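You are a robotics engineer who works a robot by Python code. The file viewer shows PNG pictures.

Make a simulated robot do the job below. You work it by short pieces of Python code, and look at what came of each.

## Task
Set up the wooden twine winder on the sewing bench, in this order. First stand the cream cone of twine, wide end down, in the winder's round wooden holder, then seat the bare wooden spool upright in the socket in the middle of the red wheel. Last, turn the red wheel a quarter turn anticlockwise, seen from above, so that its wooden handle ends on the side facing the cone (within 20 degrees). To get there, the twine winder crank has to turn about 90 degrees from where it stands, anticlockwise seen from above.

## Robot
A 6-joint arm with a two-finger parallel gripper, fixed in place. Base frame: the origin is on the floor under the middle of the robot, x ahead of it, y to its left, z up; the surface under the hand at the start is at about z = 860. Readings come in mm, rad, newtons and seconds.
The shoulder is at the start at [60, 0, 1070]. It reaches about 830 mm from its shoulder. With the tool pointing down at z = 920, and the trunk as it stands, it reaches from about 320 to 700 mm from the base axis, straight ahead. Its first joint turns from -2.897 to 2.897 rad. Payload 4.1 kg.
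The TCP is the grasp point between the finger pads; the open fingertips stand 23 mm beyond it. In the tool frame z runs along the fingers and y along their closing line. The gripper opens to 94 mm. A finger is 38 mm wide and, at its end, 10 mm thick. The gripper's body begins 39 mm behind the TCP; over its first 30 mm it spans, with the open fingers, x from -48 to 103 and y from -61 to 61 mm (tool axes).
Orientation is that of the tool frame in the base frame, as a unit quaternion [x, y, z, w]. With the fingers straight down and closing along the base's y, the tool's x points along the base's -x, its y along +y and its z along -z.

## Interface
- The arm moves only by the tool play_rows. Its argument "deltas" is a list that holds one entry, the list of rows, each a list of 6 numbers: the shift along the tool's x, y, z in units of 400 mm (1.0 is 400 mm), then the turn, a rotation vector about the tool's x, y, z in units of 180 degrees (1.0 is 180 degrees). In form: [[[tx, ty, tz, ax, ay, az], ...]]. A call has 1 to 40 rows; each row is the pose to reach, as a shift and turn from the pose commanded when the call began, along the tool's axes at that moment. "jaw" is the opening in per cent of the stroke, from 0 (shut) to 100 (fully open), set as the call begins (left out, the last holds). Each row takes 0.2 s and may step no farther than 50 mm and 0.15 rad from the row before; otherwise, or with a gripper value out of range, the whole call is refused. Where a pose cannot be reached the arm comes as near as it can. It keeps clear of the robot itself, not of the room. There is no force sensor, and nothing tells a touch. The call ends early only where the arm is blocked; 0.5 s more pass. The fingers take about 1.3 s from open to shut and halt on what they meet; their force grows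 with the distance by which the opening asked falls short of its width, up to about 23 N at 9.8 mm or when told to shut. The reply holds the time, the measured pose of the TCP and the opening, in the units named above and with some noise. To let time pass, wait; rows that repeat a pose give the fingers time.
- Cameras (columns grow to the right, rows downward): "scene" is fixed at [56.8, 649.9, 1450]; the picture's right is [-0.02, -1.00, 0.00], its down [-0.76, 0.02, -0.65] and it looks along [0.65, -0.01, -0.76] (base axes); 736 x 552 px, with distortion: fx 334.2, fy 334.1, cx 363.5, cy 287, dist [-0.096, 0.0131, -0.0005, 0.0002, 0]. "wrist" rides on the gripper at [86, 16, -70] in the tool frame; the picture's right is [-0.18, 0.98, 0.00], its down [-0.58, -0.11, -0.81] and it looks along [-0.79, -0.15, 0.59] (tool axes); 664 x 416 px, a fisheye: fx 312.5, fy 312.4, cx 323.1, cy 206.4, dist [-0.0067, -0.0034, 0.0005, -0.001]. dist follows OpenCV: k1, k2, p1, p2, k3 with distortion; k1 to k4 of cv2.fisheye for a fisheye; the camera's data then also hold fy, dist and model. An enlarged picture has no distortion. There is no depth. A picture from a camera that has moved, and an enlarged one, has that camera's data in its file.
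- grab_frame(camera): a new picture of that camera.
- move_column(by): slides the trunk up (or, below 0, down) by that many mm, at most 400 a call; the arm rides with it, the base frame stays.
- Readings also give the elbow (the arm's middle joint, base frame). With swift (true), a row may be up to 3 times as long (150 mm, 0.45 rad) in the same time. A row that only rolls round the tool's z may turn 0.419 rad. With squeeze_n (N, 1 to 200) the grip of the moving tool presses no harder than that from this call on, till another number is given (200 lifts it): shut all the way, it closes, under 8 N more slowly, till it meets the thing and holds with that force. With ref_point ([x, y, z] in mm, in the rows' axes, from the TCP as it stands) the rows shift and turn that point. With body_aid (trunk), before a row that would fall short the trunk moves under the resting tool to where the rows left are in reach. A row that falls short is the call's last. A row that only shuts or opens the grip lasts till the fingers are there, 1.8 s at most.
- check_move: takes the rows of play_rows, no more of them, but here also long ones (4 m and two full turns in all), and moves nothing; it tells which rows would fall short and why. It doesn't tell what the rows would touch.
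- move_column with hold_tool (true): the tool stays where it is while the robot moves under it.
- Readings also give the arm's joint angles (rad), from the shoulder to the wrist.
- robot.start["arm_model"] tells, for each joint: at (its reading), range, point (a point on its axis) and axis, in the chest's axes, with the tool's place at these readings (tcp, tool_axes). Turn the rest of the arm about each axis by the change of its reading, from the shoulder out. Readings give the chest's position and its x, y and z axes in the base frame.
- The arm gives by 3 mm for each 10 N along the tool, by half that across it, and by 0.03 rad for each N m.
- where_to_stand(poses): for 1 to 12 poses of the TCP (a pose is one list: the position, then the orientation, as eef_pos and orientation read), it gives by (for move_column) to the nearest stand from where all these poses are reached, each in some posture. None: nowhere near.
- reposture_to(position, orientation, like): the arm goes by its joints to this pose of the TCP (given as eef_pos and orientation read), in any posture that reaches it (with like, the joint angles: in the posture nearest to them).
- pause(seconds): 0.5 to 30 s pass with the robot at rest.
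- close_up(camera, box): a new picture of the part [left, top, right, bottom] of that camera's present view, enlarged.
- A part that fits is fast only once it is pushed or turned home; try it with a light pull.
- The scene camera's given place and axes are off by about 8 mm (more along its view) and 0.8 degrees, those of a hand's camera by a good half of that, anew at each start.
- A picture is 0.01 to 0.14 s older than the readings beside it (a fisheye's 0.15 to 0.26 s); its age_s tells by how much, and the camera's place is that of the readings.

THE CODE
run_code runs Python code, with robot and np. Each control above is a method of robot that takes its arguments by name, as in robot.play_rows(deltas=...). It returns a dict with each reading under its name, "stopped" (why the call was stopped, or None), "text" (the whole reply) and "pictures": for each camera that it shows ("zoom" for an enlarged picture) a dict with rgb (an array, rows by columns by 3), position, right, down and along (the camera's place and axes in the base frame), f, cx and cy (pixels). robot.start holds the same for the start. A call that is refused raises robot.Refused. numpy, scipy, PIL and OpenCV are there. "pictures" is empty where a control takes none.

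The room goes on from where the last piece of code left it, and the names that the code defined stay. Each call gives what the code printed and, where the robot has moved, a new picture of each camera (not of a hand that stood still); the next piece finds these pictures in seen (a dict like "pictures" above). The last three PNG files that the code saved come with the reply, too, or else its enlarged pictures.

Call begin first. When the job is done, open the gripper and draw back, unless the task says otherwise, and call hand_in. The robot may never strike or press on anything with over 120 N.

Request:
begin()

```text
The code runs in /workdir/runs/start0.
time_s: 0.0
eef_pos: [265.4, 322.8, 1162.3]
orientation: [0.0, 1.0, 0.0, 0.0]
finger_gap: 94.2
joint angles: [-1.004, 0.033, 0.0, 1.772, 0.0, 1.337, 1.002]
elbow: [85.7, 38.0, 1379.5]
trunk travel left (down, up): [-500.0, 90.0]
chest position: [-0.9, 0.7, 1069.7]
chest axes: [[1.0, 0.0004, 0.0], [-0.0004, 1.0, -0.0001], [0.0, 0.0001, 1.0]]
at 0 s; pictures: scene, wrist
```

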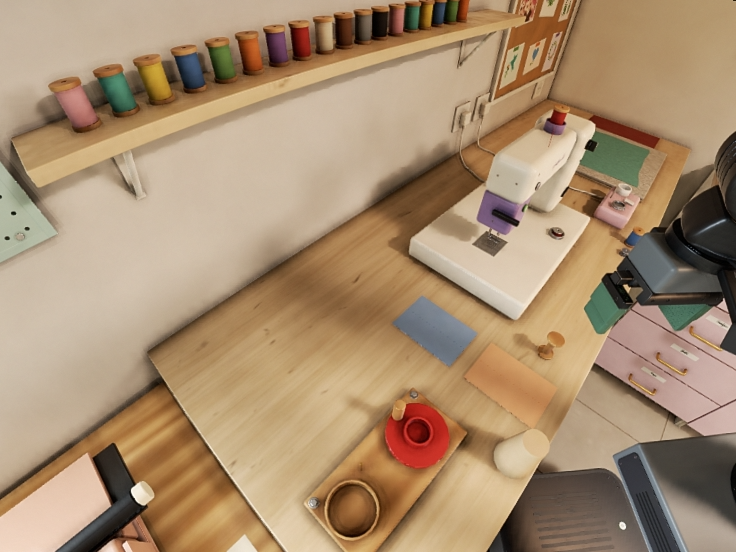

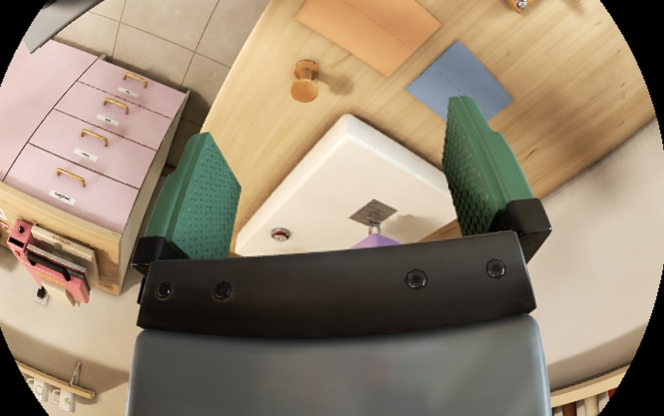

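```python
import json
print({k:(v if k!='pictures' else None) for k,v in robot.start.items()})
for c,p in robot.start['pictures'].items():
    print(c,{k:v for k,v in p.items() if k!='rgb'})
r1=robot.close_up(camera='scene',box=[290,370,490,552])
r2=robot.close_up(camera='scene',box=[470,310,610,490])
print({k:v for k,v in r1['pictures']['zoom'].items() if k!='rgb'})
```

```text
{'stopped': None, 'text': 'time_s: 0.0\neef_pos: [265.4, 322.8, 1162.3]\norientation: [0.0, 1.0, 0.0, 0.0]\nfinger_gap: 94.2\njoint angles: [-1.004, 0.033, 0.0, 1.772, 0.0, 1.337, 1.002]\nelbow: [85.7, 38.0, 1379.5]\ntrunk travel left (down, up): [-500.0, 90.0]\nchest position: [-0.9, 0.7, 1069.7]\nchest axes: [[1.0, 0.0004, 0.0], [-0.0004, 1.0, -0.0001], [0.0, 0.0001, 1.0]]', 'time_s': 0.0, 'eef_pos': [265.4, 322.8, 1162.3], 'orientation': [0.0, 1.0, 0.0, 0.0], 'finger_gap': 94.2, 'joint angles': [-1.004, 0.033, 0.0, 1.772, 0.0, 1.337, 1.002], 'elbow': [85.7, 38.0, 1379.5], 'trunk travel left (down, up)': [-500.0, 90.0], 'chest position': [-0.9, 0.7, 1069.7], 'chest axes': [[1.0, 0.0004, 0.0], [-0.0004, 1.0, -0.0001], [0.0, 0.0001, 1.0]], 'pictures': None, 'arm_model': {'at': [-1.00287, 0.03281, 0.0, 1.77116, 0.0, 1.33762, 1.00234], 'range': [[-2.86234, 2.86234], [-1.46608, 2.05949], [0.0, 0.0], [0.03491, 2.56563], [-2.86234, 2.86234], [-2.00713, 2.00713], [-3.00197, 3.00197]], 'point': [[60.0, -0.1, -160.8], [60.0, -0.1, 0.1], [61.7, 2.4, 93.7], [85.0, 39.0, 310.9], [146.0, 134.5, 321.2], [265.8, 322.3, 268.3], [265.8, 322.3, 198.3]], 'axis': [[0.0, 0.0001, -1.0], [-0.843, 0.5379, 0.0001], [0.0, 0.0, 0.0], [-0.843, 0.5379, 0.0001], [0.5234, 0.8202, -0.231], [-0.843, 0.5379, 0.0], [0.0, 0.0001, -1.0]], 'slides': [False, False, False, False, False, False, False], 'tcp': [265.8, 322.3, 91.3], 'tool_axes':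 [[-1.0, -0.0004, 0.0], [-0.0004, 1.0, 0.0001], [0.0, 0.0001, -1.0]]}}
scene {'position': array([  56.8,  649.9, 1450. ]), 'right': array([-0.0218, -0.9998,  0.    ]), 'down': array([-0.7627,  0.0166, -0.6465]), 'along': array([ 0.6463, -0.0141, -0.7629]), 'f': 334.2, 'cx': 363.5, 'cy': 287.0, 'fy': 334.1, 'dist': array([-0.096 ,  0.0131, -0.0005,  0.0002,  0.    ]), 'model': 'radial', 'age_s': 0.031}
wrist {'position': array([ 178.8,  338.6, 1231.4]), 'right': array([1.841e-01, 9.830e-01, 4.000e-04]), 'down': array([ 0.5805, -0.1091,  0.8069]), 'along': array([ 0.7932, -0.1483, -0.5907]), 'f': 312.5, 'cx': 323.1, 'cy': 206.4, 'fy': 312.4, 'dist': array([-0.0067, -0.0034,  0.0005, -0.001 ]), 'model': 'fisheye', 'age_s': 0.24}
{'position': array([  56.8,  649.9, 1450. ]), 'right': array([-0.0218, -0.9998,  0.    ]), 'down': array([-0.7627,  0.0166, -0.6465]), 'along': array([ 0.6463, -0.0141, -0.7629]), 'f': 902.7, 'cx': 289.3, 'cy': -225.9, 'age_s': 0.031}
at 0 s; pictures: 002_zoom.png, 003_zoom.png
```

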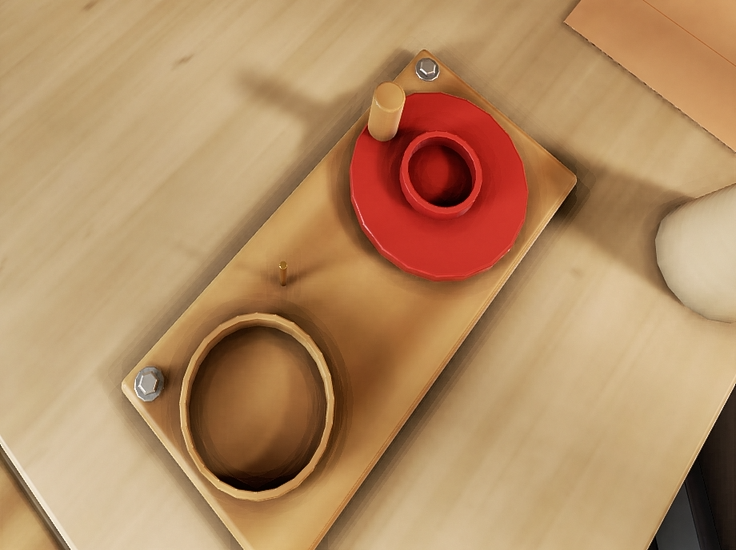

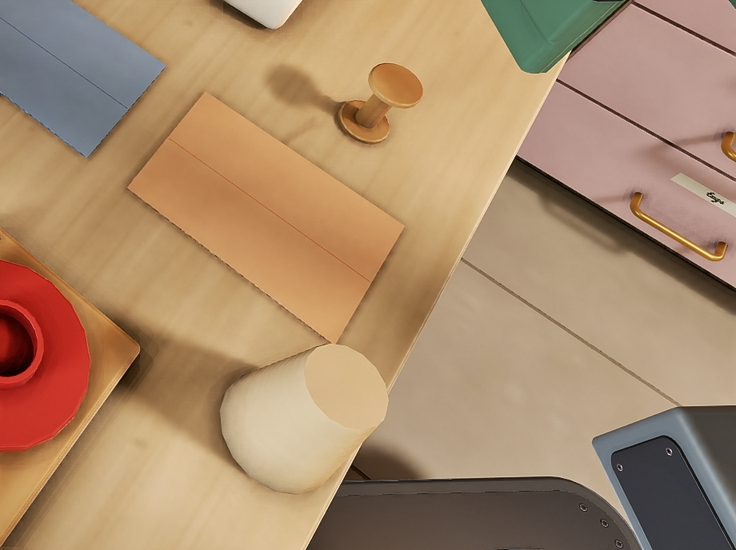

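```python
import cv2
from scipy.spatial.transform import Rotation as R
from PIL import Image
def ray(p,u,v):
    f=p['f']; fy=p.get('fy',f)
    if 'dist' in p and p.get('model') is not None:
        K=np.array([[f,0,p['cx']],[0,fy,p['cy']],[0,0,1.]])
        pt=np.array([[[u,v]]],float)
        if p['model']=='fisheye':
            x,y=cv2.fisheye.undistortPoints(pt,K,np.array(p['dist'],float))[0,0]
        else:
            x,y=cv2.undistortPointsIter(pt,K,np.array(p['dist'],float),None,None,(3,100,1e-9))[0,0]
    else:
        x=(u-p['cx'])/f; y=(v-p['cy'])/fy
    d=x*np.array(p['right'])+y*np.array(p['down'])+np.array(p['along'])
    return np.array(p['position'],float),d/np.linalg.norm(d)
def atz(p,u,v,z):
    o,d=ray(p,u,v); return o+d*(z-o[2])/d[2]
def proj(p,X):
    X=np.atleast_2d(np.array(X,float))-np.array(p['position'])
    c=np.stack([X@np.array(p['right']),X@np.array(p['down']),X@np.array(p['along'])],1)
    f=p['f']; fy=p.get('fy',f)
    K=np.array([[f,0,p['cx']],[0,fy,p['cy']],[0,0,1.]])
    if 'dist' in p and p.get('model') is not None:
        if p['model']=='fisheye':
            return cv2.fisheye.projectPoints(c[:,None,:],np.zeros(3),np.zeros(3),K,np.array(p['dist'],float))[0][:,0]
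        return cv2.projectPoints(c,np.zeros(3),np.zeros(3),K,np.array(p['dist'],float))[0][:,0]
    return np.stack([f*c[:,0]/c[:,2]+p['cx'],fy*c[:,1]/c[:,2]+p['cy']],1)
def tri(obs):
    A=np.zeros((3,3));b=np.zeros(3)
    rs=[ray(*o) for o in obs]
    for o,d in rs:
        M=np.eye(3)-np.outer(d,d);A+=M;b+=M@o
    X=np.linalg.solve(A,b)
    return X,[float(np.linalg.norm(np.cross(X-o,d))) for o,d in rs]
np.set_printoptions(precision=1,suppress=True)
S0=robot.start['pictures']['scene'];W0=robot.start['pictures']['wrist']
Z1=r1['pictures']['zoom'];Z2=r2['pictures']['zoom']
print('spool top',tri([(Z2,396,85),(W0,305,90)]))
print('spool bottom',tri([(Z2,363,121),(W0,307,69)]))
print('cloth corner',tri([(Z2,206,92),(W0,388,77)]))
print('cloth corner',tri([(Z2,128,188),(W0,442,24)]))
print('cloth corner',tri([(Z2,404,226),(W0,295,17)]))
print('blue corner',tri([(Z2,88,157),(W0,459,40)]))
print('blue corner',tri([(Z2,166,66),(W0,406,90)]))
for n,(p,u,v,z) in dict(cone=(Z2,283,430,860),conetop=(Z2,346,387,960),holder=(Z1,257,405,895),socket=(Z1,441,169,910),wheel=(Z1,439,186,890),handle=(Z1,383,131,890),htop=(Z1,389,95,930)).items():
    print(n,atz(p,u,v,z))
```

```text
spool top (array([364.5, 283.1, 927. ]), [0.428088107133598, 0.4280881071336168])
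spool bottom (array([364.6, 283.5, 877.5]), [0.24291903521118483, 0.24291903521108138])
cloth corner (array([394.2, 384.2, 872.8]), [1.0133916509515508, 1.0133916509516592])
cloth corner (array([322.8, 456.3, 871.9]), [1.1547603950798235, 1.1547603950796337])
cloth corner (array([291.3, 284.8, 875.4]), [1.2133349327415048, 1.2133349327415057])
blue corner (array([345.2, 479.1, 873.3]), [1.134670617058231, 1.1346706170582956])
blue corner (array([416.8, 407.7, 873.4]), [1.486455859459699, 1.4864558594597088])
cone [176.8 395.4 860. ]
conetop [174.8 401.2 960. ]
holder [108.9 665.1 895. ]
socket [216.4 559.6 910. ]
wheel [212.8 558.7 890. ]
handle [245.1 588.7 890. ]
htop [252.1 587.8 930. ]
at 0 s; pictures: none, as the robot has not moved
```

```python
R0=R.from_quat([0,1,0,0])
def ori(yaw,tilt=0,roll=0):
    # yaw: heading of -x_tool; tilt>0 : fingers swing toward the heading
    return R.from_euler('z',yaw,degrees=True)*R.from_euler('y',-tilt,degrees=True)*R.from_euler('x',roll,degrees=True)*R0
cmd={'p':np.array([265.4,322.8,1162.0]),'R':R0}
last={}
def rows_for(wps,step=35,astep=0.12):
    p0,Rc=cmd['p'],cmd['R']; rows=[]; pp,Rp=p0,Rc
    for p,Rt in wps:
        p=np.array(p,float); rv=(Rp.inv()*Rt).as_rotvec()
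        n=max(1,int(np.ceil(max(np.linalg.norm(p-pp)/step,np.linalg.norm(rv)/astep))))
        for i in range(1,n+1):
            pi=pp+(p-pp)*i/n; Ri=Rp*R.from_rotvec(rv*i/n)
            rows.append([float(x) for x in list(Rc.inv().apply(pi-p0)/400)+list((Rc.inv()*Ri).as_rotvec()/np.pi)])
        pp,Rp=p,Rt
    return rows
def show(r):
    e=(cmd['R'].inv()*R.from_quat(r['orientation'])).as_rotvec()
    print('t',r['time_s'],'pos',r['eef_pos'],'err',np.array(r['eef_pos'])-cmd['p'],'rot err deg',np.degrees(e),'gap',r['finger_gap'],'stopped',r['stopped'],'q',r['joint angles'],'chest z',r['chest position'][2])
def go(wps,step=35,astep=0.12,hold=0,**kw):
    rows=rows_for(wps,step,astep); rows+= [rows[-1]]*hold
    assert len(rows)<=40,len(rows)
    r=robot.play_rows(deltas=[rows],**kw)
    cmd['p']=np.array(wps[-1][0],float);cmd['R']=wps[-1][1]
    last['r']=r; show(r)
    if r['stopped']: print(r['text'])
    return r
def chk(wps):
    r=robot.check_move(deltas=[rows_for(wps,200,0.6)]);print(r['text'])
views={}
def snap(name,cam='wrist'):
    r=robot.grab_frame(camera=cam); p=r['pictures'][cam]; p=dict(p); p['eef']=np.array(r.get('eef_pos',last['r']['eef_pos'])); p['quat']=np.array(r.get('orientation',last['r']['orientation']))
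    views[name]=p; return p
for uv in [(149,353),(290,552),(488,552),(600,355),(410,245),(515,320),(590,220)]:
    print(uv,atz(S0,*uv,868))
chk([([190,440,1130],ori(80))])
r=go([([190,440,1130],ori(80))])
print(r['text'],r['pictures'].keys())
```

```text
(149, 353) [ 383.3 1079.   868. ]
(290, 552) [ 57.7 754.5 868. ]
(488, 552) [ 48.9 472.  868. ]
(600, 355) [357.3 161.1 868. ]
(410, 245) [688.4 516.9 868. ]
(515, 320) [449.8 315.9 868. ]
(590, 220) [791.5 -27.5 868. ]
every row is in reach
t 2.9 pos [190.1, 439.9, 1128.4] err [ 0.1 -0.1 -1.6] rot err deg [ 0.1 -0.1 -0.2] gap 94.2 stopped None q [-1.283, 0.29, 0.0, 1.545, -0.003, 1.307, -0.115] chest z 1069.7
time_s: 2.9
eef_pos: [190.1, 439.9, 1128.4]
orientation: [-0.644, 0.765, 0.0, 0.001]
finger_gap: 94.2
joint angles: [-1.283, 0.29, 0.0, 1.545, -0.003, 1.307, -0.115]
elbow: [96.7, 120.7, 1358.3]
joints allow a turn about the tool's z of: [2.967, -2.793]
trunk travel left (down, up): [-500.0, 90.0]
chest position: [-0.9, 0.7, 1069.7]
chest axes: [[1.0, 0.0, 0.0], [0.0, 1.0, -0.0001], [0.0, 0.0001, 1.0]] dict_keys([])
at 3 s; pictures: scene, wrist
```

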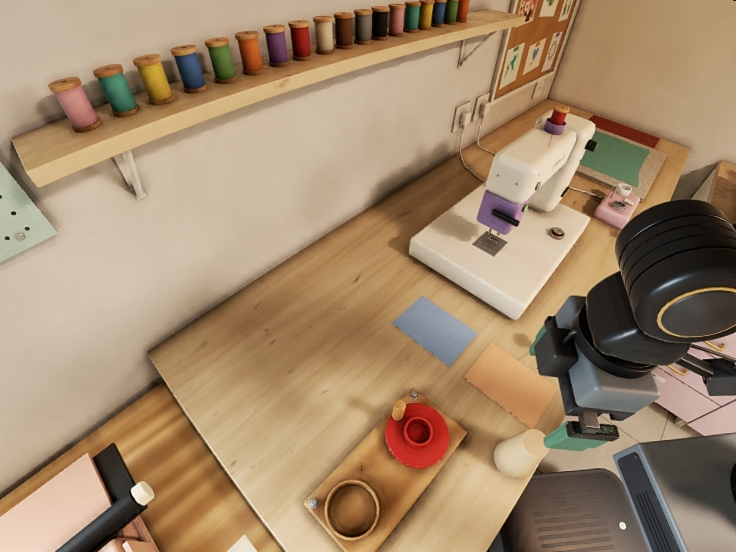

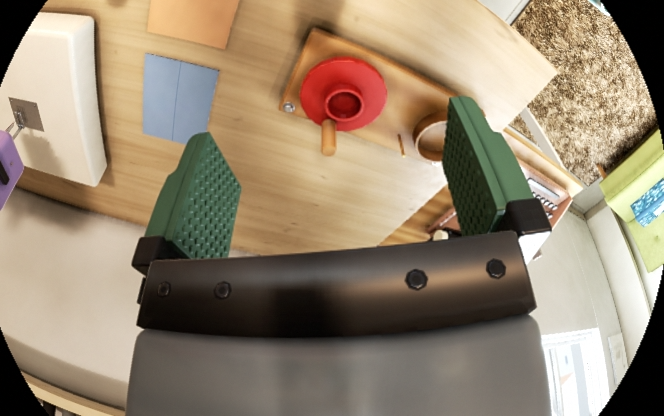

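```python
import os
def zoom(name,box,cam='wrist',save=True):
    r=robot.close_up(camera=cam,box=[int(x) for x in box]); p=dict(r['pictures']['zoom']); views[name]=p
    p['cam']=cam; p['eef']=np.array(last['r']['eef_pos']); p['quat']=np.array(last['r']['orientation']); p['cmdp']=cmd['p'].copy(); p['cmdR']=cmd['R']
    return p
views['A']=dict(seen['wrist'])
p=zoom('A1',[250,0,490,180]); print({k:v for k,v in p.items() if k!='rgb'},p['rgb'].shape)
print(r1['text'])
r=go([([130,520,1100],ori(80))]); robot.pause(seconds=0.5)
p=zoom('B1',[170,0,450,200])
```

```text
{'position': array([ 160.3,  356.9, 1199.4]), 'right': array([-0.9,  0.4, -0. ]), 'down': array([0.2, 0.6, 0.8]), 'along': array([ 0.3,  0.8, -0.6]), 'f': 659.6, 'cx': 186.7, 'cy': 655.1, 'age_s': 0.24, 'cam': 'wrist', 'eef': array([ 190.1,  439.9, 1128.4]), 'quat': array([-0.6,  0.8,  0. ,  0. ]), 'cmdp': array([ 190.,  440., 1130.]), 'cmdR': Rotation.from_matrix(array([[-0.2, -1. ,  0. ],
                            [-1. ,  0.2,  0. ],
                            [-0. ,  0. , -1. ]]))} (664, 664, 3)
2.70 times; it has an f, cx and cy of its own
t 4.0 pos [129.2, 521.9, 1098.1] err [-0.8  1.9 -1.9] rot err deg [0.2 0.1 0.1] gap 94.2 stopped None q [-1.44, 0.534, 0.0, 1.278, -0.003, 1.333, 0.045] chest z 1069.8
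at 5 s; pictures: scene, wrist, 007_zoom.png, 010_zoom.png
```

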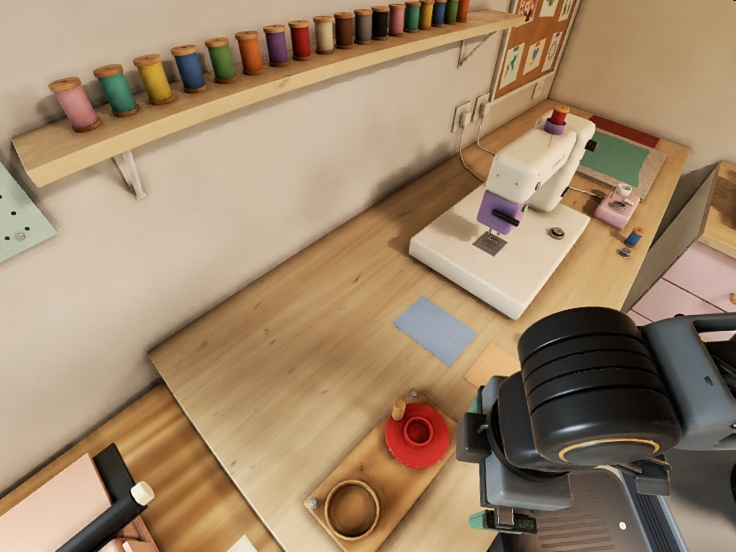

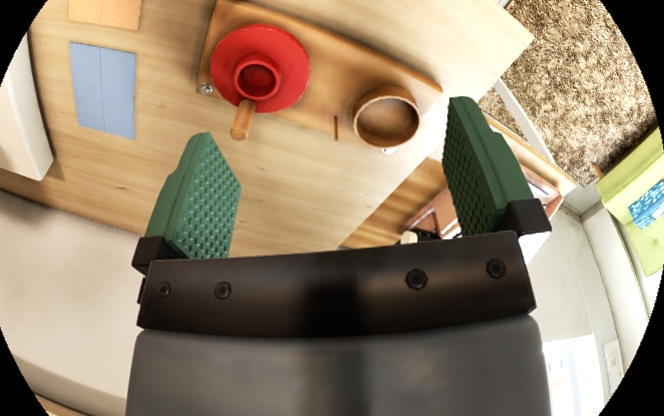

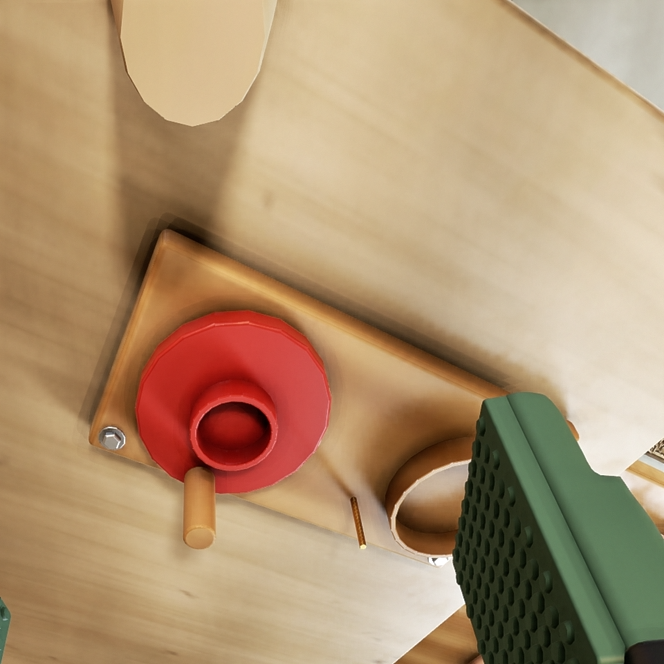

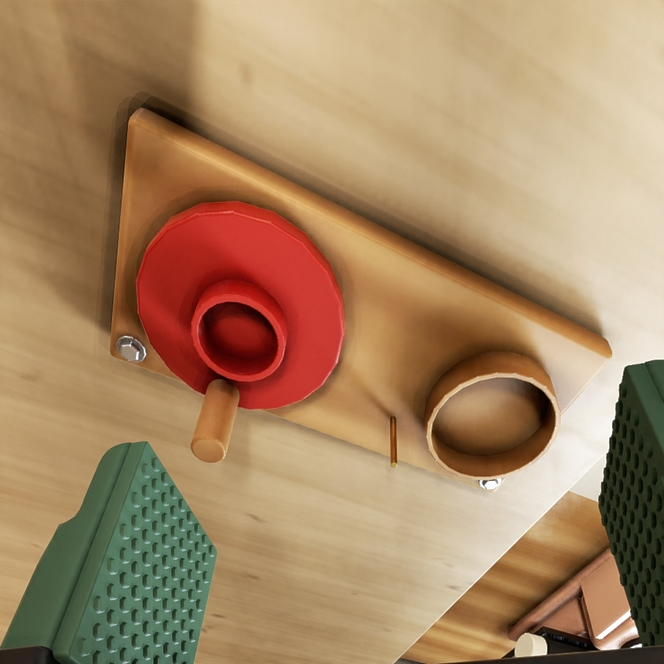

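```python
def zoom_at(name,X,half=110,cam='wrist'):
    f=robot.grab_frame(camera=cam)['pictures'][cam]
    views[name+'_full']=dict(f)
    u,v=proj(f,X)[0]; H,W=f['rgb'].shape[:2]
    b=[max(0,u-half),max(0,v-half*0.75),min(W,u+half),min(H,v+half*0.75)]
    return zoom(name,b,cam)
r=go([([90,590,1080],ori(10))]); robot.pause(seconds=0.5)
p=zoom_at('C1',[170,610,890],130)
r=go([([250,570,1080],ori(160))]); robot.pause(seconds=0.5)
p=zoom_at('D1',[170,610,890],130)
```

```text
t 7.1 pos [91.0, 589.3, 1078.4] err [ 1.  -0.7 -1.6] rot err deg [ 0.  -0.1 -0.1] gap 94.2 stopped None q [-1.52, 0.812, 0.0, 0.874, -0.003, 1.456, 1.346] chest z 1069.7
t 12.4 pos [251.0, 572.0, 1079.1] err [ 1.   2.  -0.9] rot err deg [-0.2  0.  -0.4] gap 94.2 stopped None q [-1.248, 0.88, 0.0, 0.752, 0.002, 1.513, -1.55] chest z 1069.7
at 13 s; pictures: scene, wrist, 015_zoom.png, 019_zoom.png
```

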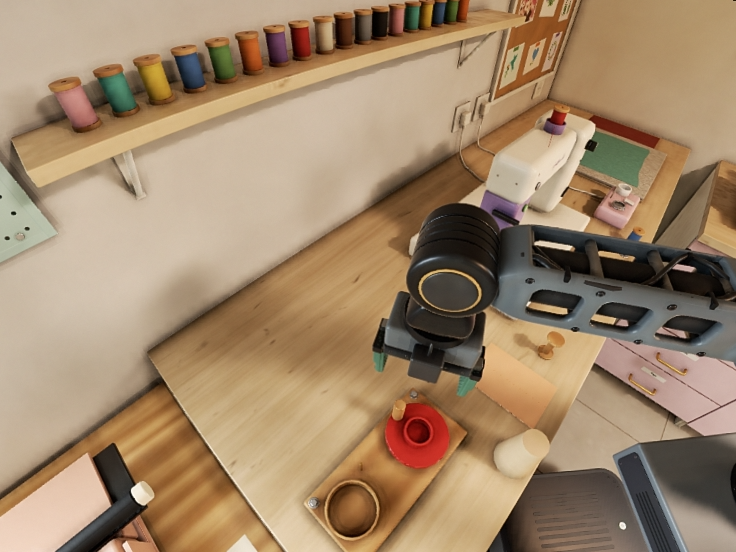

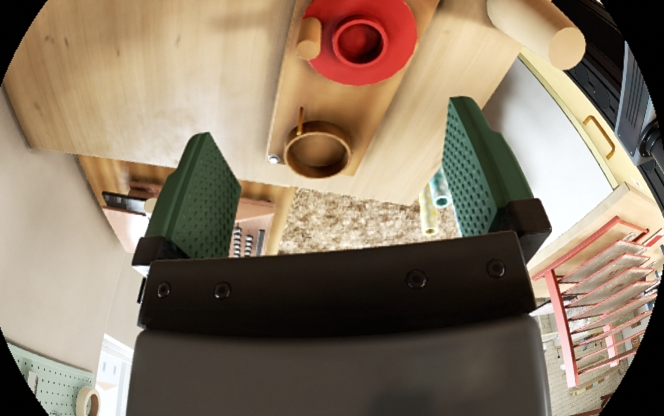

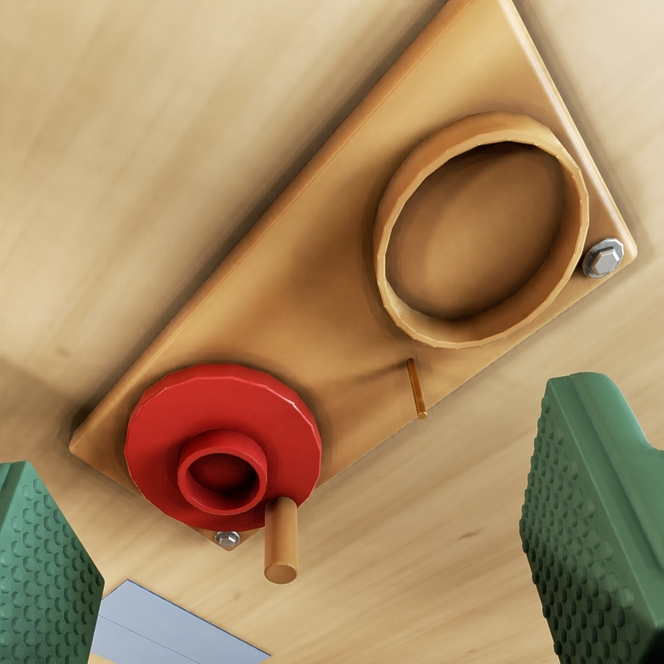

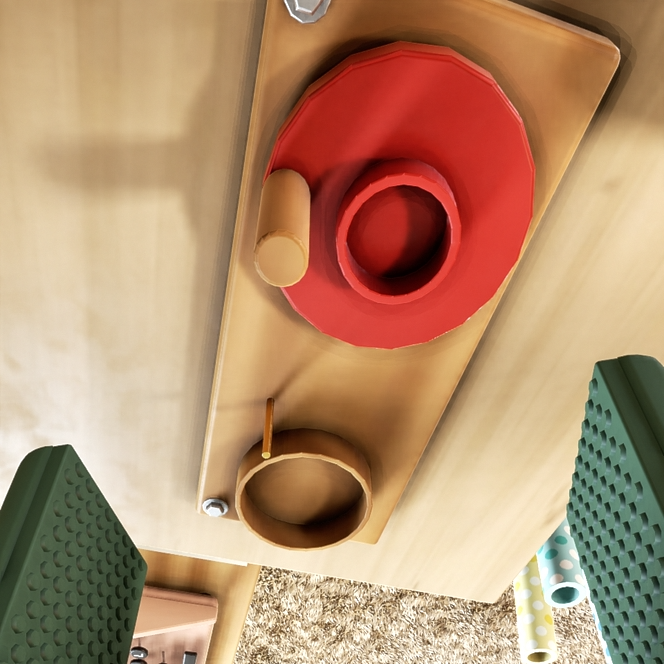

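```python
p=zoom_at('D2',[175,400,920],80)
r=go([([230,470,1090],ori(220))]); robot.pause(seconds=0.5)
p=zoom_at('E1',[175,400,920],90)
r=go([([270,330,1080],ori(140))]); robot.pause(seconds=0.5)
p=zoom_at('F1',[175,400,920],100)
```

```text
t 15.1 pos [230.3, 470.4, 1087.4] err [ 0.3  0.4 -2.6] rot err deg [ 0.1  0.1 -0.2] gap 94.2 stopped None q [-1.223, 0.449, 0.0, 1.438, -0.002, 1.253, -2.62] chest z 1069.7
t 18.4 pos [271.4, 330.4, 1077.6] err [ 1.4  0.4 -2.4] rot err deg [ 0.1 -0.  -0.1] gap 94.2 stopped None q [-1.002, 0.124, 0.0, 1.918, 0.0, 1.098, -1.445] chest z 1069.7
at 19 s; pictures: scene, wrist, 022_zoom.png, 026_zoom.png, 030_zoom.png
```

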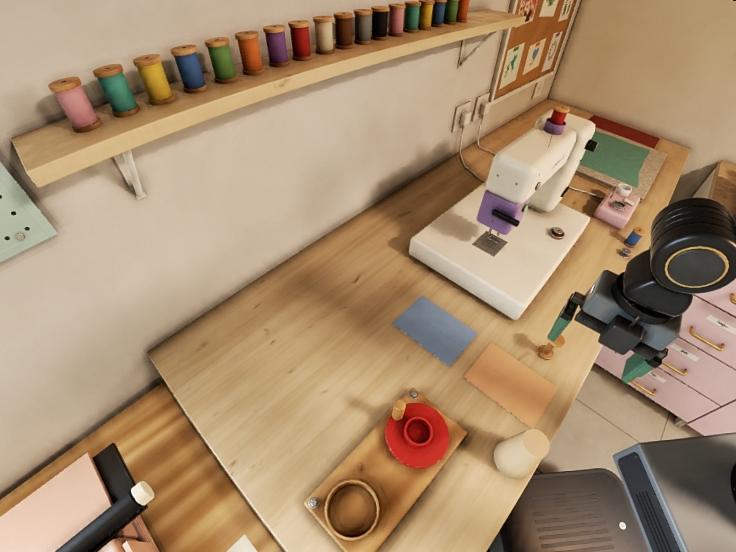

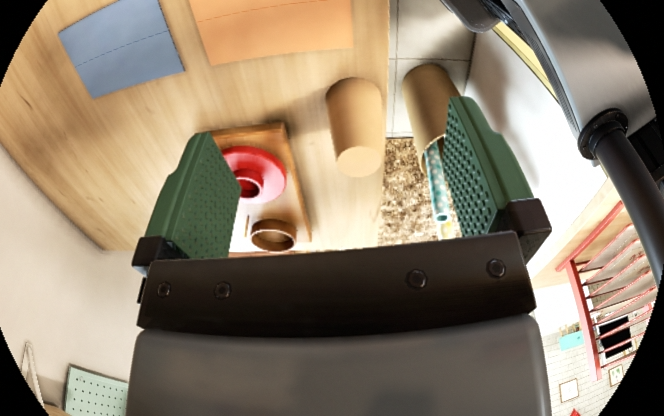

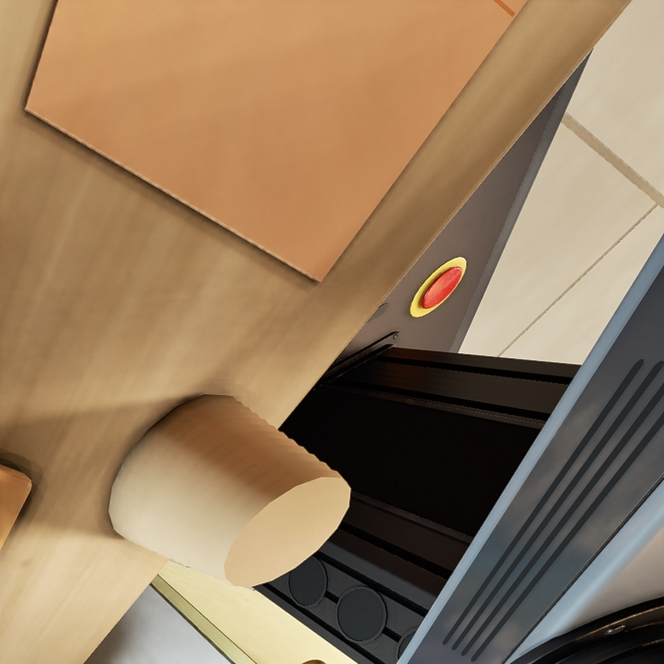

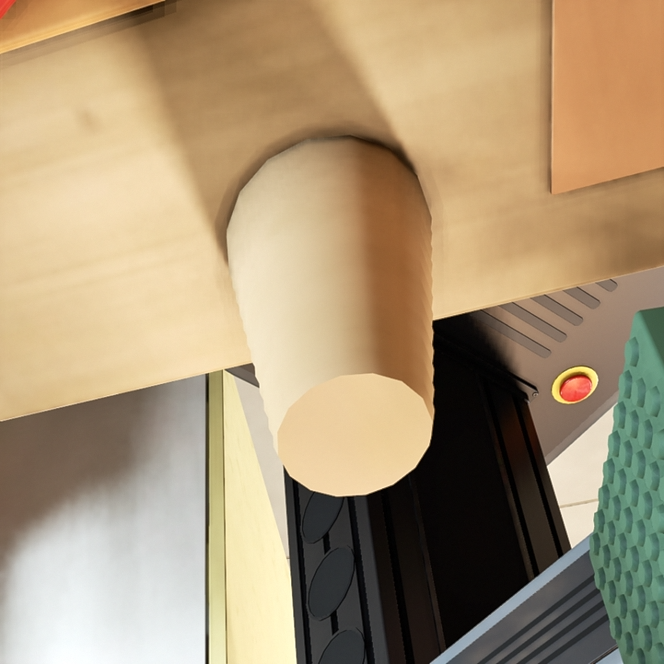

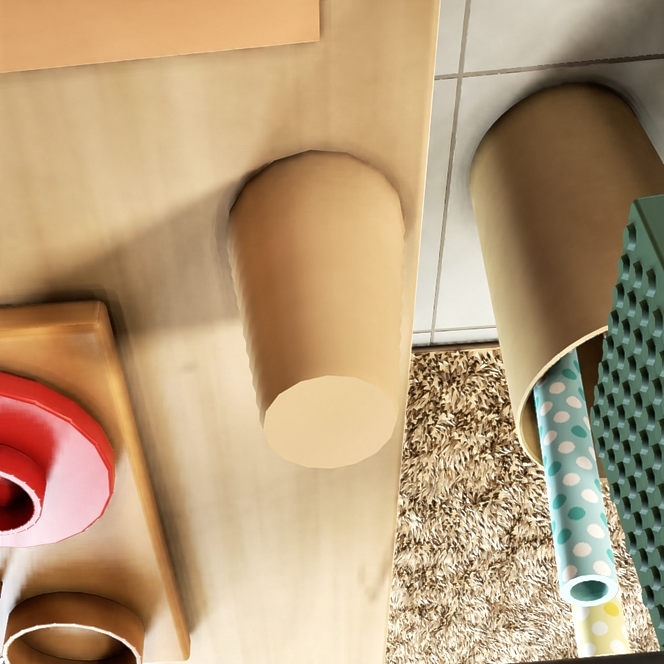

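```python
r=go([([300,270,1050],ori(30))]); robot.pause(seconds=0.5)
p=zoom_at('G1',[364,283,895],70)
r=go([([330,350,1050],ori(-60))]); robot.pause(seconds=0.5)
p=zoom_at('H1',[364,283,895],70)
```

```text
t 22.4 pos [301.6, 269.4, 1050.8] err [ 1.6 -0.6  0.8] rot err deg [-0.1 -0.3 -0. ] gap 94.2 stopped None q [-0.841, 0.07, 0.0, 2.073, 0.0, 0.995, 0.319] chest z 1069.7
t 26.1 pos [331.0, 349.9, 1047.5] err [ 1.  -0.1 -2.5] rot err deg [-0.   0.2  0. ] gap 94.2 stopped None q [-0.913, 0.311, 0.0, 1.763, 0.003, 1.066, 1.958] chest z 1069.7
at 27 s; pictures: scene, wrist, 035_zoom.png, 039_zoom.png
```

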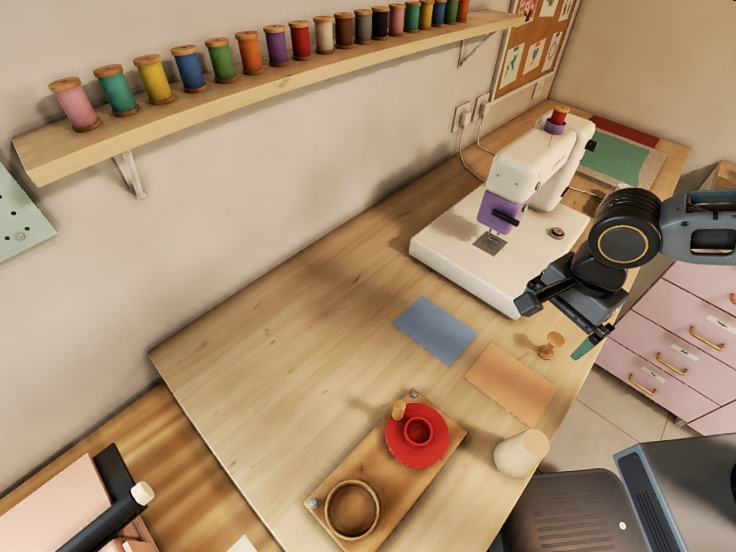

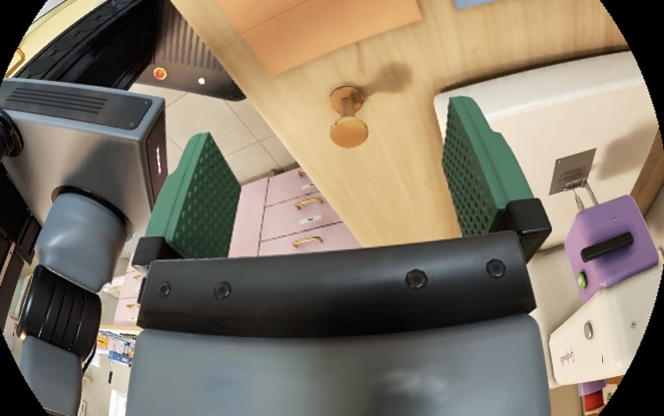

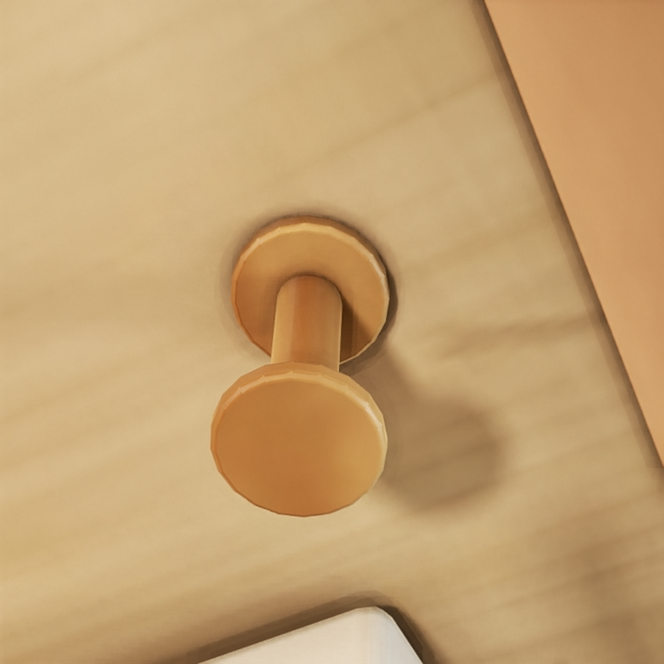

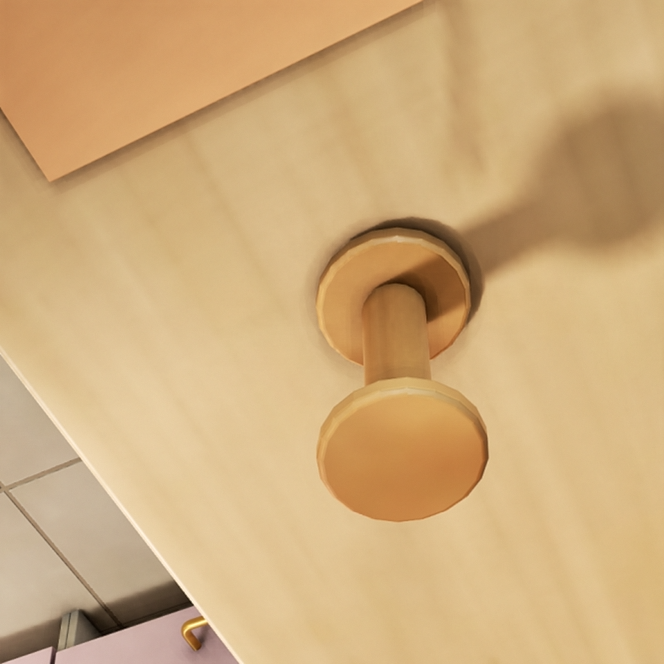

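```python
from scipy.optimize import least_squares
views['Z1']=dict(Z1,cam='scene');views['Z2']=dict(Z2,cam='scene');views['W0']=dict(W0,cam='wrist')
pts={
'bolt1':dict(Z1=(428,68),A1=(112,439),B1=(130,349),C1=(228,540)),
'bolt2':dict(Z1=(148,385),B1=(490,484),C1=(606,261),D1=(214,508)),
'pintop':dict(Z1=(283,265),A1=(363,546),B1=(394,464),C1=(423,415),D1=(266,455)),
'pinbase':dict(Z1=(284,284),A1=(353,498),B1=(393,418),C1=(411,360),D1=(270,400)),
'htop':dict(Z1=(389,95),A1=(199,537),B1=(208,450),C1=(281,573),D1=(281,260)),
'cl1':dict(Z2=(335,344),D2=(320,282),E1=(553,193),F1=(319,41)),
'cl2':dict(Z2=(128,188),D2=(26,108),W0=(442,24)),
'cl3':dict(Z2=(404,226),H1=(50,181),W0=(295,17)),
}
circ={
'conetop':dict(E1=[(278,441),(292,405),(335,377),(372,374),(402,382),(424,402),(432,428),(417,465),(365,495),(330,495),(300,484)],
   F1=[(264,428),(276,398),(329,376),(378,386),(395,416),(384,445),(330,468),(282,455)],
   D2=[(224,568),(240,532),(295,486),(340,477),(351,490),(335,528),(280,577),(238,586)],
   Z2=[(304,372),(312,350),(333,344),(358,351),(379,371),(388,397),(381,422),(362,431),(335,423),(313,400)]),
'conebase':dict(E1=[(227,234),(240,194),(268,160),(307,139),(349,136),(388,148),(416,175),(431,210)],
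   F1=[(230,213),(245,184),(274,161),(311,150),(349,154),(381,172),(400,200)],
   D2=[(109,510),(113,480),(150,430),(205,395)],
   Z2=[(229,388),(220,410),(224,440),(240,467),(265,486),(295,494),(322,486)]),
'spooltop':dict(G1=[(211,445),(220,476),(266,510),(304,517),(340,509),(368,489),(386,455)],
   H1=[(317,458),(326,487),(380,518),(400,521),(440,513),(470,493),(488,456)],
   Z2=[(368,80),(375,67),(390,63),(410,70),(422,85)]),
'spoolbase':dict(G1=[(234,270),(255,233),(305,215),(350,225),(380,258)],H1=[(320,282),(345,246),(395,227),(440,238),(465,270)],Z2=[(340,125),(352,137),(372,143),(386,138)]),
'holder_out':dict(C1=[(378,262),(385,306),(410,337),(455,349),(500,340),(545,311),(580,260),(589,210)],
   B1=[(427,435),(440,464),(485,479),(530,464),(556,432),(560,412)],
   D1=[(236,500),(255,535),(303,550),(350,536),(372,500)],
   Z1=[(180,405),(192,355),(225,322),(260,313),(300,328),(325,360),(335,400)]),
'socket_out':dict(A1=[(190,435),(203,461),(233,471),(262,460),(278,432)],B1=[(192,335),(207,368),(243,381),(275,368),(287,340)],C1=[(179,480),(193,505),(222,515),(252,506),(267,480)],D1=[(337,245),(355,287),(395,304),(435,288),(461,235)],Z1=[(401,168),(412,143),(440,131),(468,141),(482,170)]),
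}
def corr(p,he,sc,dv=None):
    q=dict(p); M=np.stack([p['right'],p['down'],p['along']],1).astype(float)
    c=sc if p['cam']=='scene' else he
    if dv is not None: c=c+dv
    q['position']=np.array(p['position'])+M@c[:3]
    M2=M@R.from_rotvec(np.radians(c[3:])).as_matrix()
    q['right'],q['down'],q['along']=M2.T
    return q
def bundle(pts,circ,init=None):
    vn=sorted({v for d in list(pts.values())+list(circ.values()) for v in d if views[v]['cam']=='wrist'})
    x0=[0]*12+[0]*(6*len(vn))
    for n,d in pts.items(): x0+=list(tri([(views[v],*uv) for v,uv in d.items()])[0])
    for n,d in circ.items(): x0+=list(init[n])
    def unpack(x):
        V={v:corr(views[v],x[:6],x[6:12],x[12+6*i:18+6*i]) for i,v in enumerate(vn)}
        for v in views:
            if views[v].get('cam')=='scene': V[v]=corr(views[v],x[:6],x[6:12])
        k=12+6*len(vn); P={};C={}
        for n in pts: P[n]=x[k:k+3];k+=3
        for n in circ: C[n]=x[k:k+4];k+=4
        return V,P,C
    def res(x,verbose=False):
        V,P,C=unpack(x); out=[x[:3]/3,x[3:6]/0.35,x[6:9]/6,x[9:12]/0.6,x[12:12+6*len(vn)]/np.tile([.5,.5,.5,.12,.12,.12],len(vn))]
        for n,d in pts.items():
            for v,uv in d.items():
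                e=(proj(V[v],P[n])[0]-uv)/1.2; out.append(e)
                if verbose: print(n,v,e*1.2,end='; ')
        for n,d in circ.items():
            for v,L in d.items():
                e=[]
                for uv in L:
                    X=atz(V[v],*uv,C[n][2]); dist=np.linalg.norm(X-V[v]['position'])
                    e.append((np.linalg.norm(X[:2]-C[n][:2])-C[n][3])/dist*V[v]['f']/2.0)
                out.append(np.array(e))
                if verbose: print('\n',n,v,np.array(e)*2,end='')
        return np.concatenate(out)
    s=least_squares(res,np.array(x0,float),loss='soft_l1')
    res(s.x,True);print()
    return s,unpack(s.x)
init=dict(conetop=[175,400,960,20],conebase=[177,397,865,32],spooltop=[364,283,925,18],spoolbase=[364,283,865,18],holder_out=[109,665,895,40],socket_out=[216,560,910,22])
s,(V,P,C)=bundle(pts,circ,init)
HE=s.x[:6].copy();SC=s.x[6:12].copy()
np.set_printoptions(precision=2,suppress=True)
print('HE',HE,'SC',SC);print(P);print(C)
```

```text
bolt1 Z1 [-0.   0.1]; bolt1 A1 [-0.3 -1. ]; bolt1 B1 [0.3 1.7]; bolt1 C1 [-0.4 -0. ]; bolt2 Z1 [-0.2 -0.8]; bolt2 B1 [-0.1 -1.7]; bolt2 C1 [ 0.2 -0.1]; bolt2 D1 [0.2 0.8]; pintop Z1 [0.2 0.9]; pintop A1 [-0.6  1.2]; pintop B1 [0.  0.1]; pintop C1 [-0.  -0.1]; pintop D1 [ 0.2 -0.4]; pinbase Z1 [-0.4 -0.2]; pinbase A1 [-0.   1.1]; pinbase B1 [ 0.1 -0.4]; pinbase C1 [ 0.  -0.1]; pinbase D1 [ 0.7 -0.3]; htop Z1 [0.6 0.7]; htop A1 [-0.1  0.1]; htop B1 [0.2 0.2]; htop C1 [0.4 0.3]; htop D1 [-0.1 -0.3]; cl1 Z2 [-0.1  0.3]; cl1 D2 [ 0.2 -0.2]; cl1 E1 [-0.2  0.1]; cl1 F1 [-0.3 -0.1]; cl2 Z2 [-0.5 -0.1]; cl2 D2 [0.2 0.1]; cl2 W0 [-0.3  0.1]; cl3 Z2 [0.6 0.1]; cl3 H1 [ 0.  -0.2]; cl3 W0 [0.1 0.7]; 
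 conetop E1 [-0.8  0.2  1.1 -0.1  0.1 -0.6 -0.2 -0.1  0.8 -0.2  0.4]
 conetop F1 [ 0.1  0.  -0.7  0.8 -1.3 -0.2  0.7 -0.8]
 conetop D2 [-0.8 -0.2  0.7  0.8  0.7 -0.6  0.3 -0.8]
 conetop Z2 [-0.1  0.5 -0.4  0.4  0.4 -0.4  0.1  0.9  0.7 -0.3]
 conebase E1 [ 0.2 -0.3  0.1  0.3 -0.9 -0.6 -0.8  1. ]
 conebase F1 [-0.1  0.6  0.6  0.5 -0.2 -0.4 -0.1]
 conebase D2 [-0.4  1.  -1.1 -0. ]
 conebase Z2 [-0.3  0.4  0.7  0.6 -0.5 -0.6  0.4]
 spooltop G1 [-1.   1.4  0.6  1.1 -0.3 -1.3  0.6]
 spooltop H1 [ 0.5  0.2 -1.8  0.1  0.5  0.2 -0.6]
 spooltop Z2 [ 1.2 -1.6 -1.1  0.2  0.3]
 spoolbase G1 [-0.1  0.2 -0.3  1.6  0.3]
 spoolbase H1 [-0.5 -1.1 -0.1  0.7 -0.4]
 spoolbase Z2 [-0.3 -0.8 -0.5  1.1]
 holder_out C1 [ 0.1  0.3  0.9 -0.3  0.2  1.2  0.9 -0.3]
 holder_out B1 [-1.7 -1.   0.1 -0.2 -0.6  0.7]
 holder_out D1 [-1.5 -0.   0.  -1.6  0.3]
 holder_out Z1 [-0.1  1.  -0.  -0.3 -0.5 -0.   0.7]
 socket_out A1 [ 0.   0.6  1.1 -0.3 -0.1]
 socket_out B1 [-0.9  2.5 -0.1 -1.3  2.7]
 socket_out C1 [-0.8  0.4  0.4 -1.7  0.4]
 socket_out D1 [-0.1 -1.4  0.1  0.1 -0.2]
 socket_out Z1 [ 1.4 -1.  -0.9  1.  -0.2]
HE [-2.51 -0.14 -1.33 -0.29 -0.54 -0.35] SC [ 0.67  0.95  2.53  0.19 -0.09  0.01]
{'bolt1': array([290.55, 555.19, 878.55]), 'bolt2': array([123.23, 722.96, 878.51]), 'pintop': array([169.21, 650.81, 917.78]), 'pinbase': array([169.13, 650.86, 875.28]), 'htop': array([249.51, 589.09, 940.74]), 'cl1': array([225.67, 349.24, 859.23]), 'cl2': array([329.85, 453.2 , 858.62]), 'cl3': array([299.51, 274.75, 857.48])}
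{'conetop': array([179.26, 398.93, 953.49,  19.91]), 'conebase': array([179.4 , 399.03, 857.64,  31.91]), 'spooltop': array([376.79, 273.24, 910.82,  16.98]), 'spoolbase': array([376.79, 273.25, 857.13,  16.79]), 'holder_out': array([113.  , 665.02, 895.4 ,  38.89]), 'socket_out': array([219.08, 558.6 , 905.42,  22.84])}
at 27 s; pictures: none, as the robot has not moved
```

```python
circ2=dict(circ)
circ2.update({
'holder_in':dict(C1=[(385,260),(391,302),(414,330),(455,342),(497,333),(540,306),(572,258),(581,205),(555,155),(500,142),(440,170),(400,215)],
   B1=[(432,432),(445,400),(480,379),(520,379),(548,396),(555,418),(528,460),(485,474),(445,460)],
   Z1=[(188,405),(200,355),(258,321),(305,340),(327,400),(310,455),(255,491),(205,462)]),
'socket_in':dict(D1=[(346,243),(365,200),(405,184),(440,202),(450,235),(430,278),(393,295),(360,280)],
   B1=[(198,335),(212,308),(232,302),(265,318),(279,347),(268,368),(245,375),(212,360)],
   C1=[(187,481),(200,460),(225,453),(252,463),(260,480),(222,508)]),
'wheel':dict(D1=[(535,190),(518,262),(470,320),(392,348),(330,335),(290,303)],B1=[(137,295),(150,345),(185,383),(262,409),(310,394),(338,360),(345,325)],C1=[(125,460),(145,500),(200,528),(315,488),(321,458)],Z1=[(351,175),(365,135),(410,97),(445,93),(485,108),(515,143)]),
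})
init2=dict(C); init2.update(holder_in=[113,665,895,36],socket_in=[219,558.6,905,19],wheel=[219,558.6,890,52])
s,(V,P,C)=bundle(pts,circ2,init2)
HE=s.x[:6].copy();SC=s.x[6:12].copy()
print('HE',HE,'SC',SC);print(P);print(C)
def circle(c,z=None,r=None,n=72):
    a=np.linspace(0,2*np.pi,n+1); z=c[2] if z is None else z; r=c[3] if r is None else r
    return np.stack([c[0]+r*np.cos(a),c[1]+r*np.sin(a),np.full(n+1,z)],1)
def overlay(p,curves,fn,crop=None,scale=2,gamma=1.0):
    im=(255*(p['rgb']/255.)**gamma).astype(np.uint8)
    x0,y0=0,0
    if crop: x0,y0,x1,y1=crop; im=im[y0:y1,x0:x1]
    im=cv2.resize(im,None,fx=scale,fy=scale,interpolation=cv2.INTER_CUBIC)
    for X,col in curves:
        uv=(proj(p,X)-[x0,y0]+0.5)*scale-0.5
        for u,v in uv:
            if abs(u)<1e4 and abs(v)<1e4: cv2.circle(im,(int(round(u)),int(round(v))),1,col,-1)
    if fn: Image.fromarray(im).save(fn)
    return im
overlay(V['D1'],[(circle(C['socket_in']),(0,255,0)),(circle(C['socket_in'],z=887),(0,255,255)),(circle(C['socket_out'],z=887),(0,0,255)),(circle(C['wheel']),(255,255,0))],'o1.png',crop=(230,20,560,370),scale=3,gamma=0.7)
overlay(V['C1'],[(circle(C['holder_in']),(0,255,0)),(circle(C['holder_in'],z=874),(0,255,255)),(circle(C['holder_out'],z=874),(0,0,255))],'o2.png',crop=(340,80,650,430),scale=3,gamma=0.7)
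```

```text
bolt1 Z1 [0.02 0.18]; bolt1 A1 [-0.42 -0.96]; bolt1 B1 [0.34 1.76]; bolt1 C1 [-0.37 -0.02]; bolt2 Z1 [-0.03 -1.09]; bolt2 B1 [ 0.08 -1.98]; bolt2 C1 [ 0.33 -0.11]; bolt2 D1 [0.11 0.71]; pintop Z1 [0.21 0.82]; pintop A1 [-0.64  1.11]; pintop B1 [ 0.23 -0.03]; pintop C1 [0.11 0.09]; pintop D1 [ 0.22 -0.49]; pinbase Z1 [-0.35 -0.25]; pinbase A1 [-0.02  1.02]; pinbase B1 [ 0.3  -0.58]; pinbase C1 [0.1  0.01]; pinbase D1 [ 0.65 -0.33]; htop Z1 [0.69 0.79]; htop A1 [-0.07  0.13]; htop B1 [0.41 0.21]; htop C1 [0.48 0.47]; htop D1 [ 0.01 -0.42]; cl1 Z2 [0.  0.4]; cl1 D2 [ 0.24 -0.21]; cl1 E1 [-0.33  0.08]; cl1 F1 [-0.29 -0.05]; cl2 Z2 [-0.41 -0.13]; cl2 D2 [0.18 0.05]; cl2 W0 [-0.24  0.02]; cl3 Z2 [0.57 0.04]; cl3 H1 [ 0.04 -0.18]; cl3 W0 [0.09 0.74]; 
 conetop E1 [-0.75  0.29  1.17 -0.08  0.01 -0.69 -0.35 -0.2   0.79 -0.23  0.4 ]
 conetop F1 [ 0.1   0.11 -0.66  0.75 -1.39 -0.26  0.69 -0.81]
 conetop D2 [-0.85 -0.2   0.74  0.89  0.79 -0.57  0.3  -0.84]
 conetop Z2 [-0.32  0.41 -0.42  0.47  0.57 -0.18  0.28  0.94  0.62 -0.5 ]
 conebase E1 [ 0.14 -0.37  0.13  0.33 -0.89 -0.56 -0.73  1.1 ]
 conebase F1 [-0.16  0.54  0.6   0.5  -0.19 -0.44 -0.12]
 conebase D2 [-0.39  1.01 -1.13 -0.05]
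 conebase Z2 [-0.3   0.46  0.74  0.64 -0.45 -0.58  0.38]
 spooltop G1 [-1.04  1.35  0.58  1.09 -0.28 -1.33  0.5 ]
 spooltop H1 [ 0.55  0.15 -1.85  0.07  0.43  0.15 -0.69]
 spooltop Z2 [ 1.25 -1.5  -0.99  0.31  0.25]
 spoolbase G1 [-0.15  0.25 -0.22  1.62  0.37]
 spoolbase H1 [-0.54 -1.15 -0.11  0.66 -0.37]
 spoolbase Z2 [-0.22 -0.78 -0.57  1.03]
 holder_out C1 [ 0.26  0.38  0.8  -0.43  0.06  1.05  0.7  -0.35]
 holder_out B1 [-1.4  -0.7   0.41 -0.09 -0.69  0.5 ]
 holder_out D1 [-1.43  0.03  0.1  -1.53  0.23]
 holder_out Z1 [ 0.09  1.12 -0.03 -0.35 -0.52 -0.04  0.74]
 socket_out A1 [ 0.08  0.64  1.16 -0.33 -0.21]
 socket_out B1 [-0.77  2.63 -0.08 -1.43  2.45]
 socket_out C1 [-0.76  0.26  0.24 -1.84  0.35]
 socket_out D1 [-0.11 -1.36  0.19  0.24 -0.3 ]
 socket_out Z1 [ 1.39 -0.86 -0.83  1.11 -0.16]
 holder_in C1 [ 1.12  1.33  0.97  0.06 -0.57  1.03  0.59  1.12  1.29  0.33 -1.7  -0.16]
 holder_in B1 [-1.06  0.46  0.42 -0.69  0.51  0.87 -0.37 -0.77 -2.08]
 holder_in Z1 [-1.28  0.63 -1.04  0.43 -0.76 -2.53 -0.2  -1.23]
 socket_in D1 [-0.48  0.16  0.46  0.57  0.4  -0.16  0.94 -0.67]
 socket_in B1 [ 1.12 -0.21  0.33 -0.67  1.2   0.53  0.08 -0.32]
 socket_in C1 [-0.4  -2.04 -0.45  0.86 -0.53 -1.32]
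 wheel D1 [-1.57 -0.08  0.31 -1.09 -0.66  0.76]
 wheel B1 [-0.75  1.08  0.09  0.01 -0.13  0.21  1.01]
 wheel C1 [ 0.42  2.06 -0.6   1.11  0.07]
 wheel Z1 [ 0.78 -3.24 -2.2  -0.09  1.35 -0.14]
HE [-2.7  -0.31 -1.42 -0.35 -0.53 -0.29] SC [ 1.    0.77  2.03  0.2  -0.13  0.02]
{'bolt1': array([290.53, 555.21, 878.68]), 'bolt2': array([123.25, 722.99, 878.76]), 'pintop': array([169.21, 650.82, 918.  ]), 'pinbase': array([169.1 , 650.88, 875.58]), 'htop': array([249.49, 589.07, 940.9 ]), 'cl1': array([225.62, 349.26, 859.51]), 'cl2': array([329.78, 453.27, 859.08]), 'cl3': array([299.55, 274.85, 857.7 ])}
{'conetop': array([179.26, 398.98, 953.66,  19.92]), 'conebase': array([179.39, 399.04, 857.93,  31.9 ]), 'spooltop': array([376.78, 273.19, 910.94,  16.98]), 'spoolbase': array([376.8 , 273.25, 857.29,  16.78]), 'holder_out': array([112.98, 665.02, 895.77,  38.84]), 'socket_out': array([219.  , 558.62, 905.59,  22.85]), 'holder_in': array([112.9 , 665.  , 895.35,  35.72]), 'socket_in': array([219.14, 559.1 , 904.76,  19.18]), 'wheel': array([218.7 , 558.25, 891.06,  51.62])}
at 27 s; pictures: o1.png, o2.png
```

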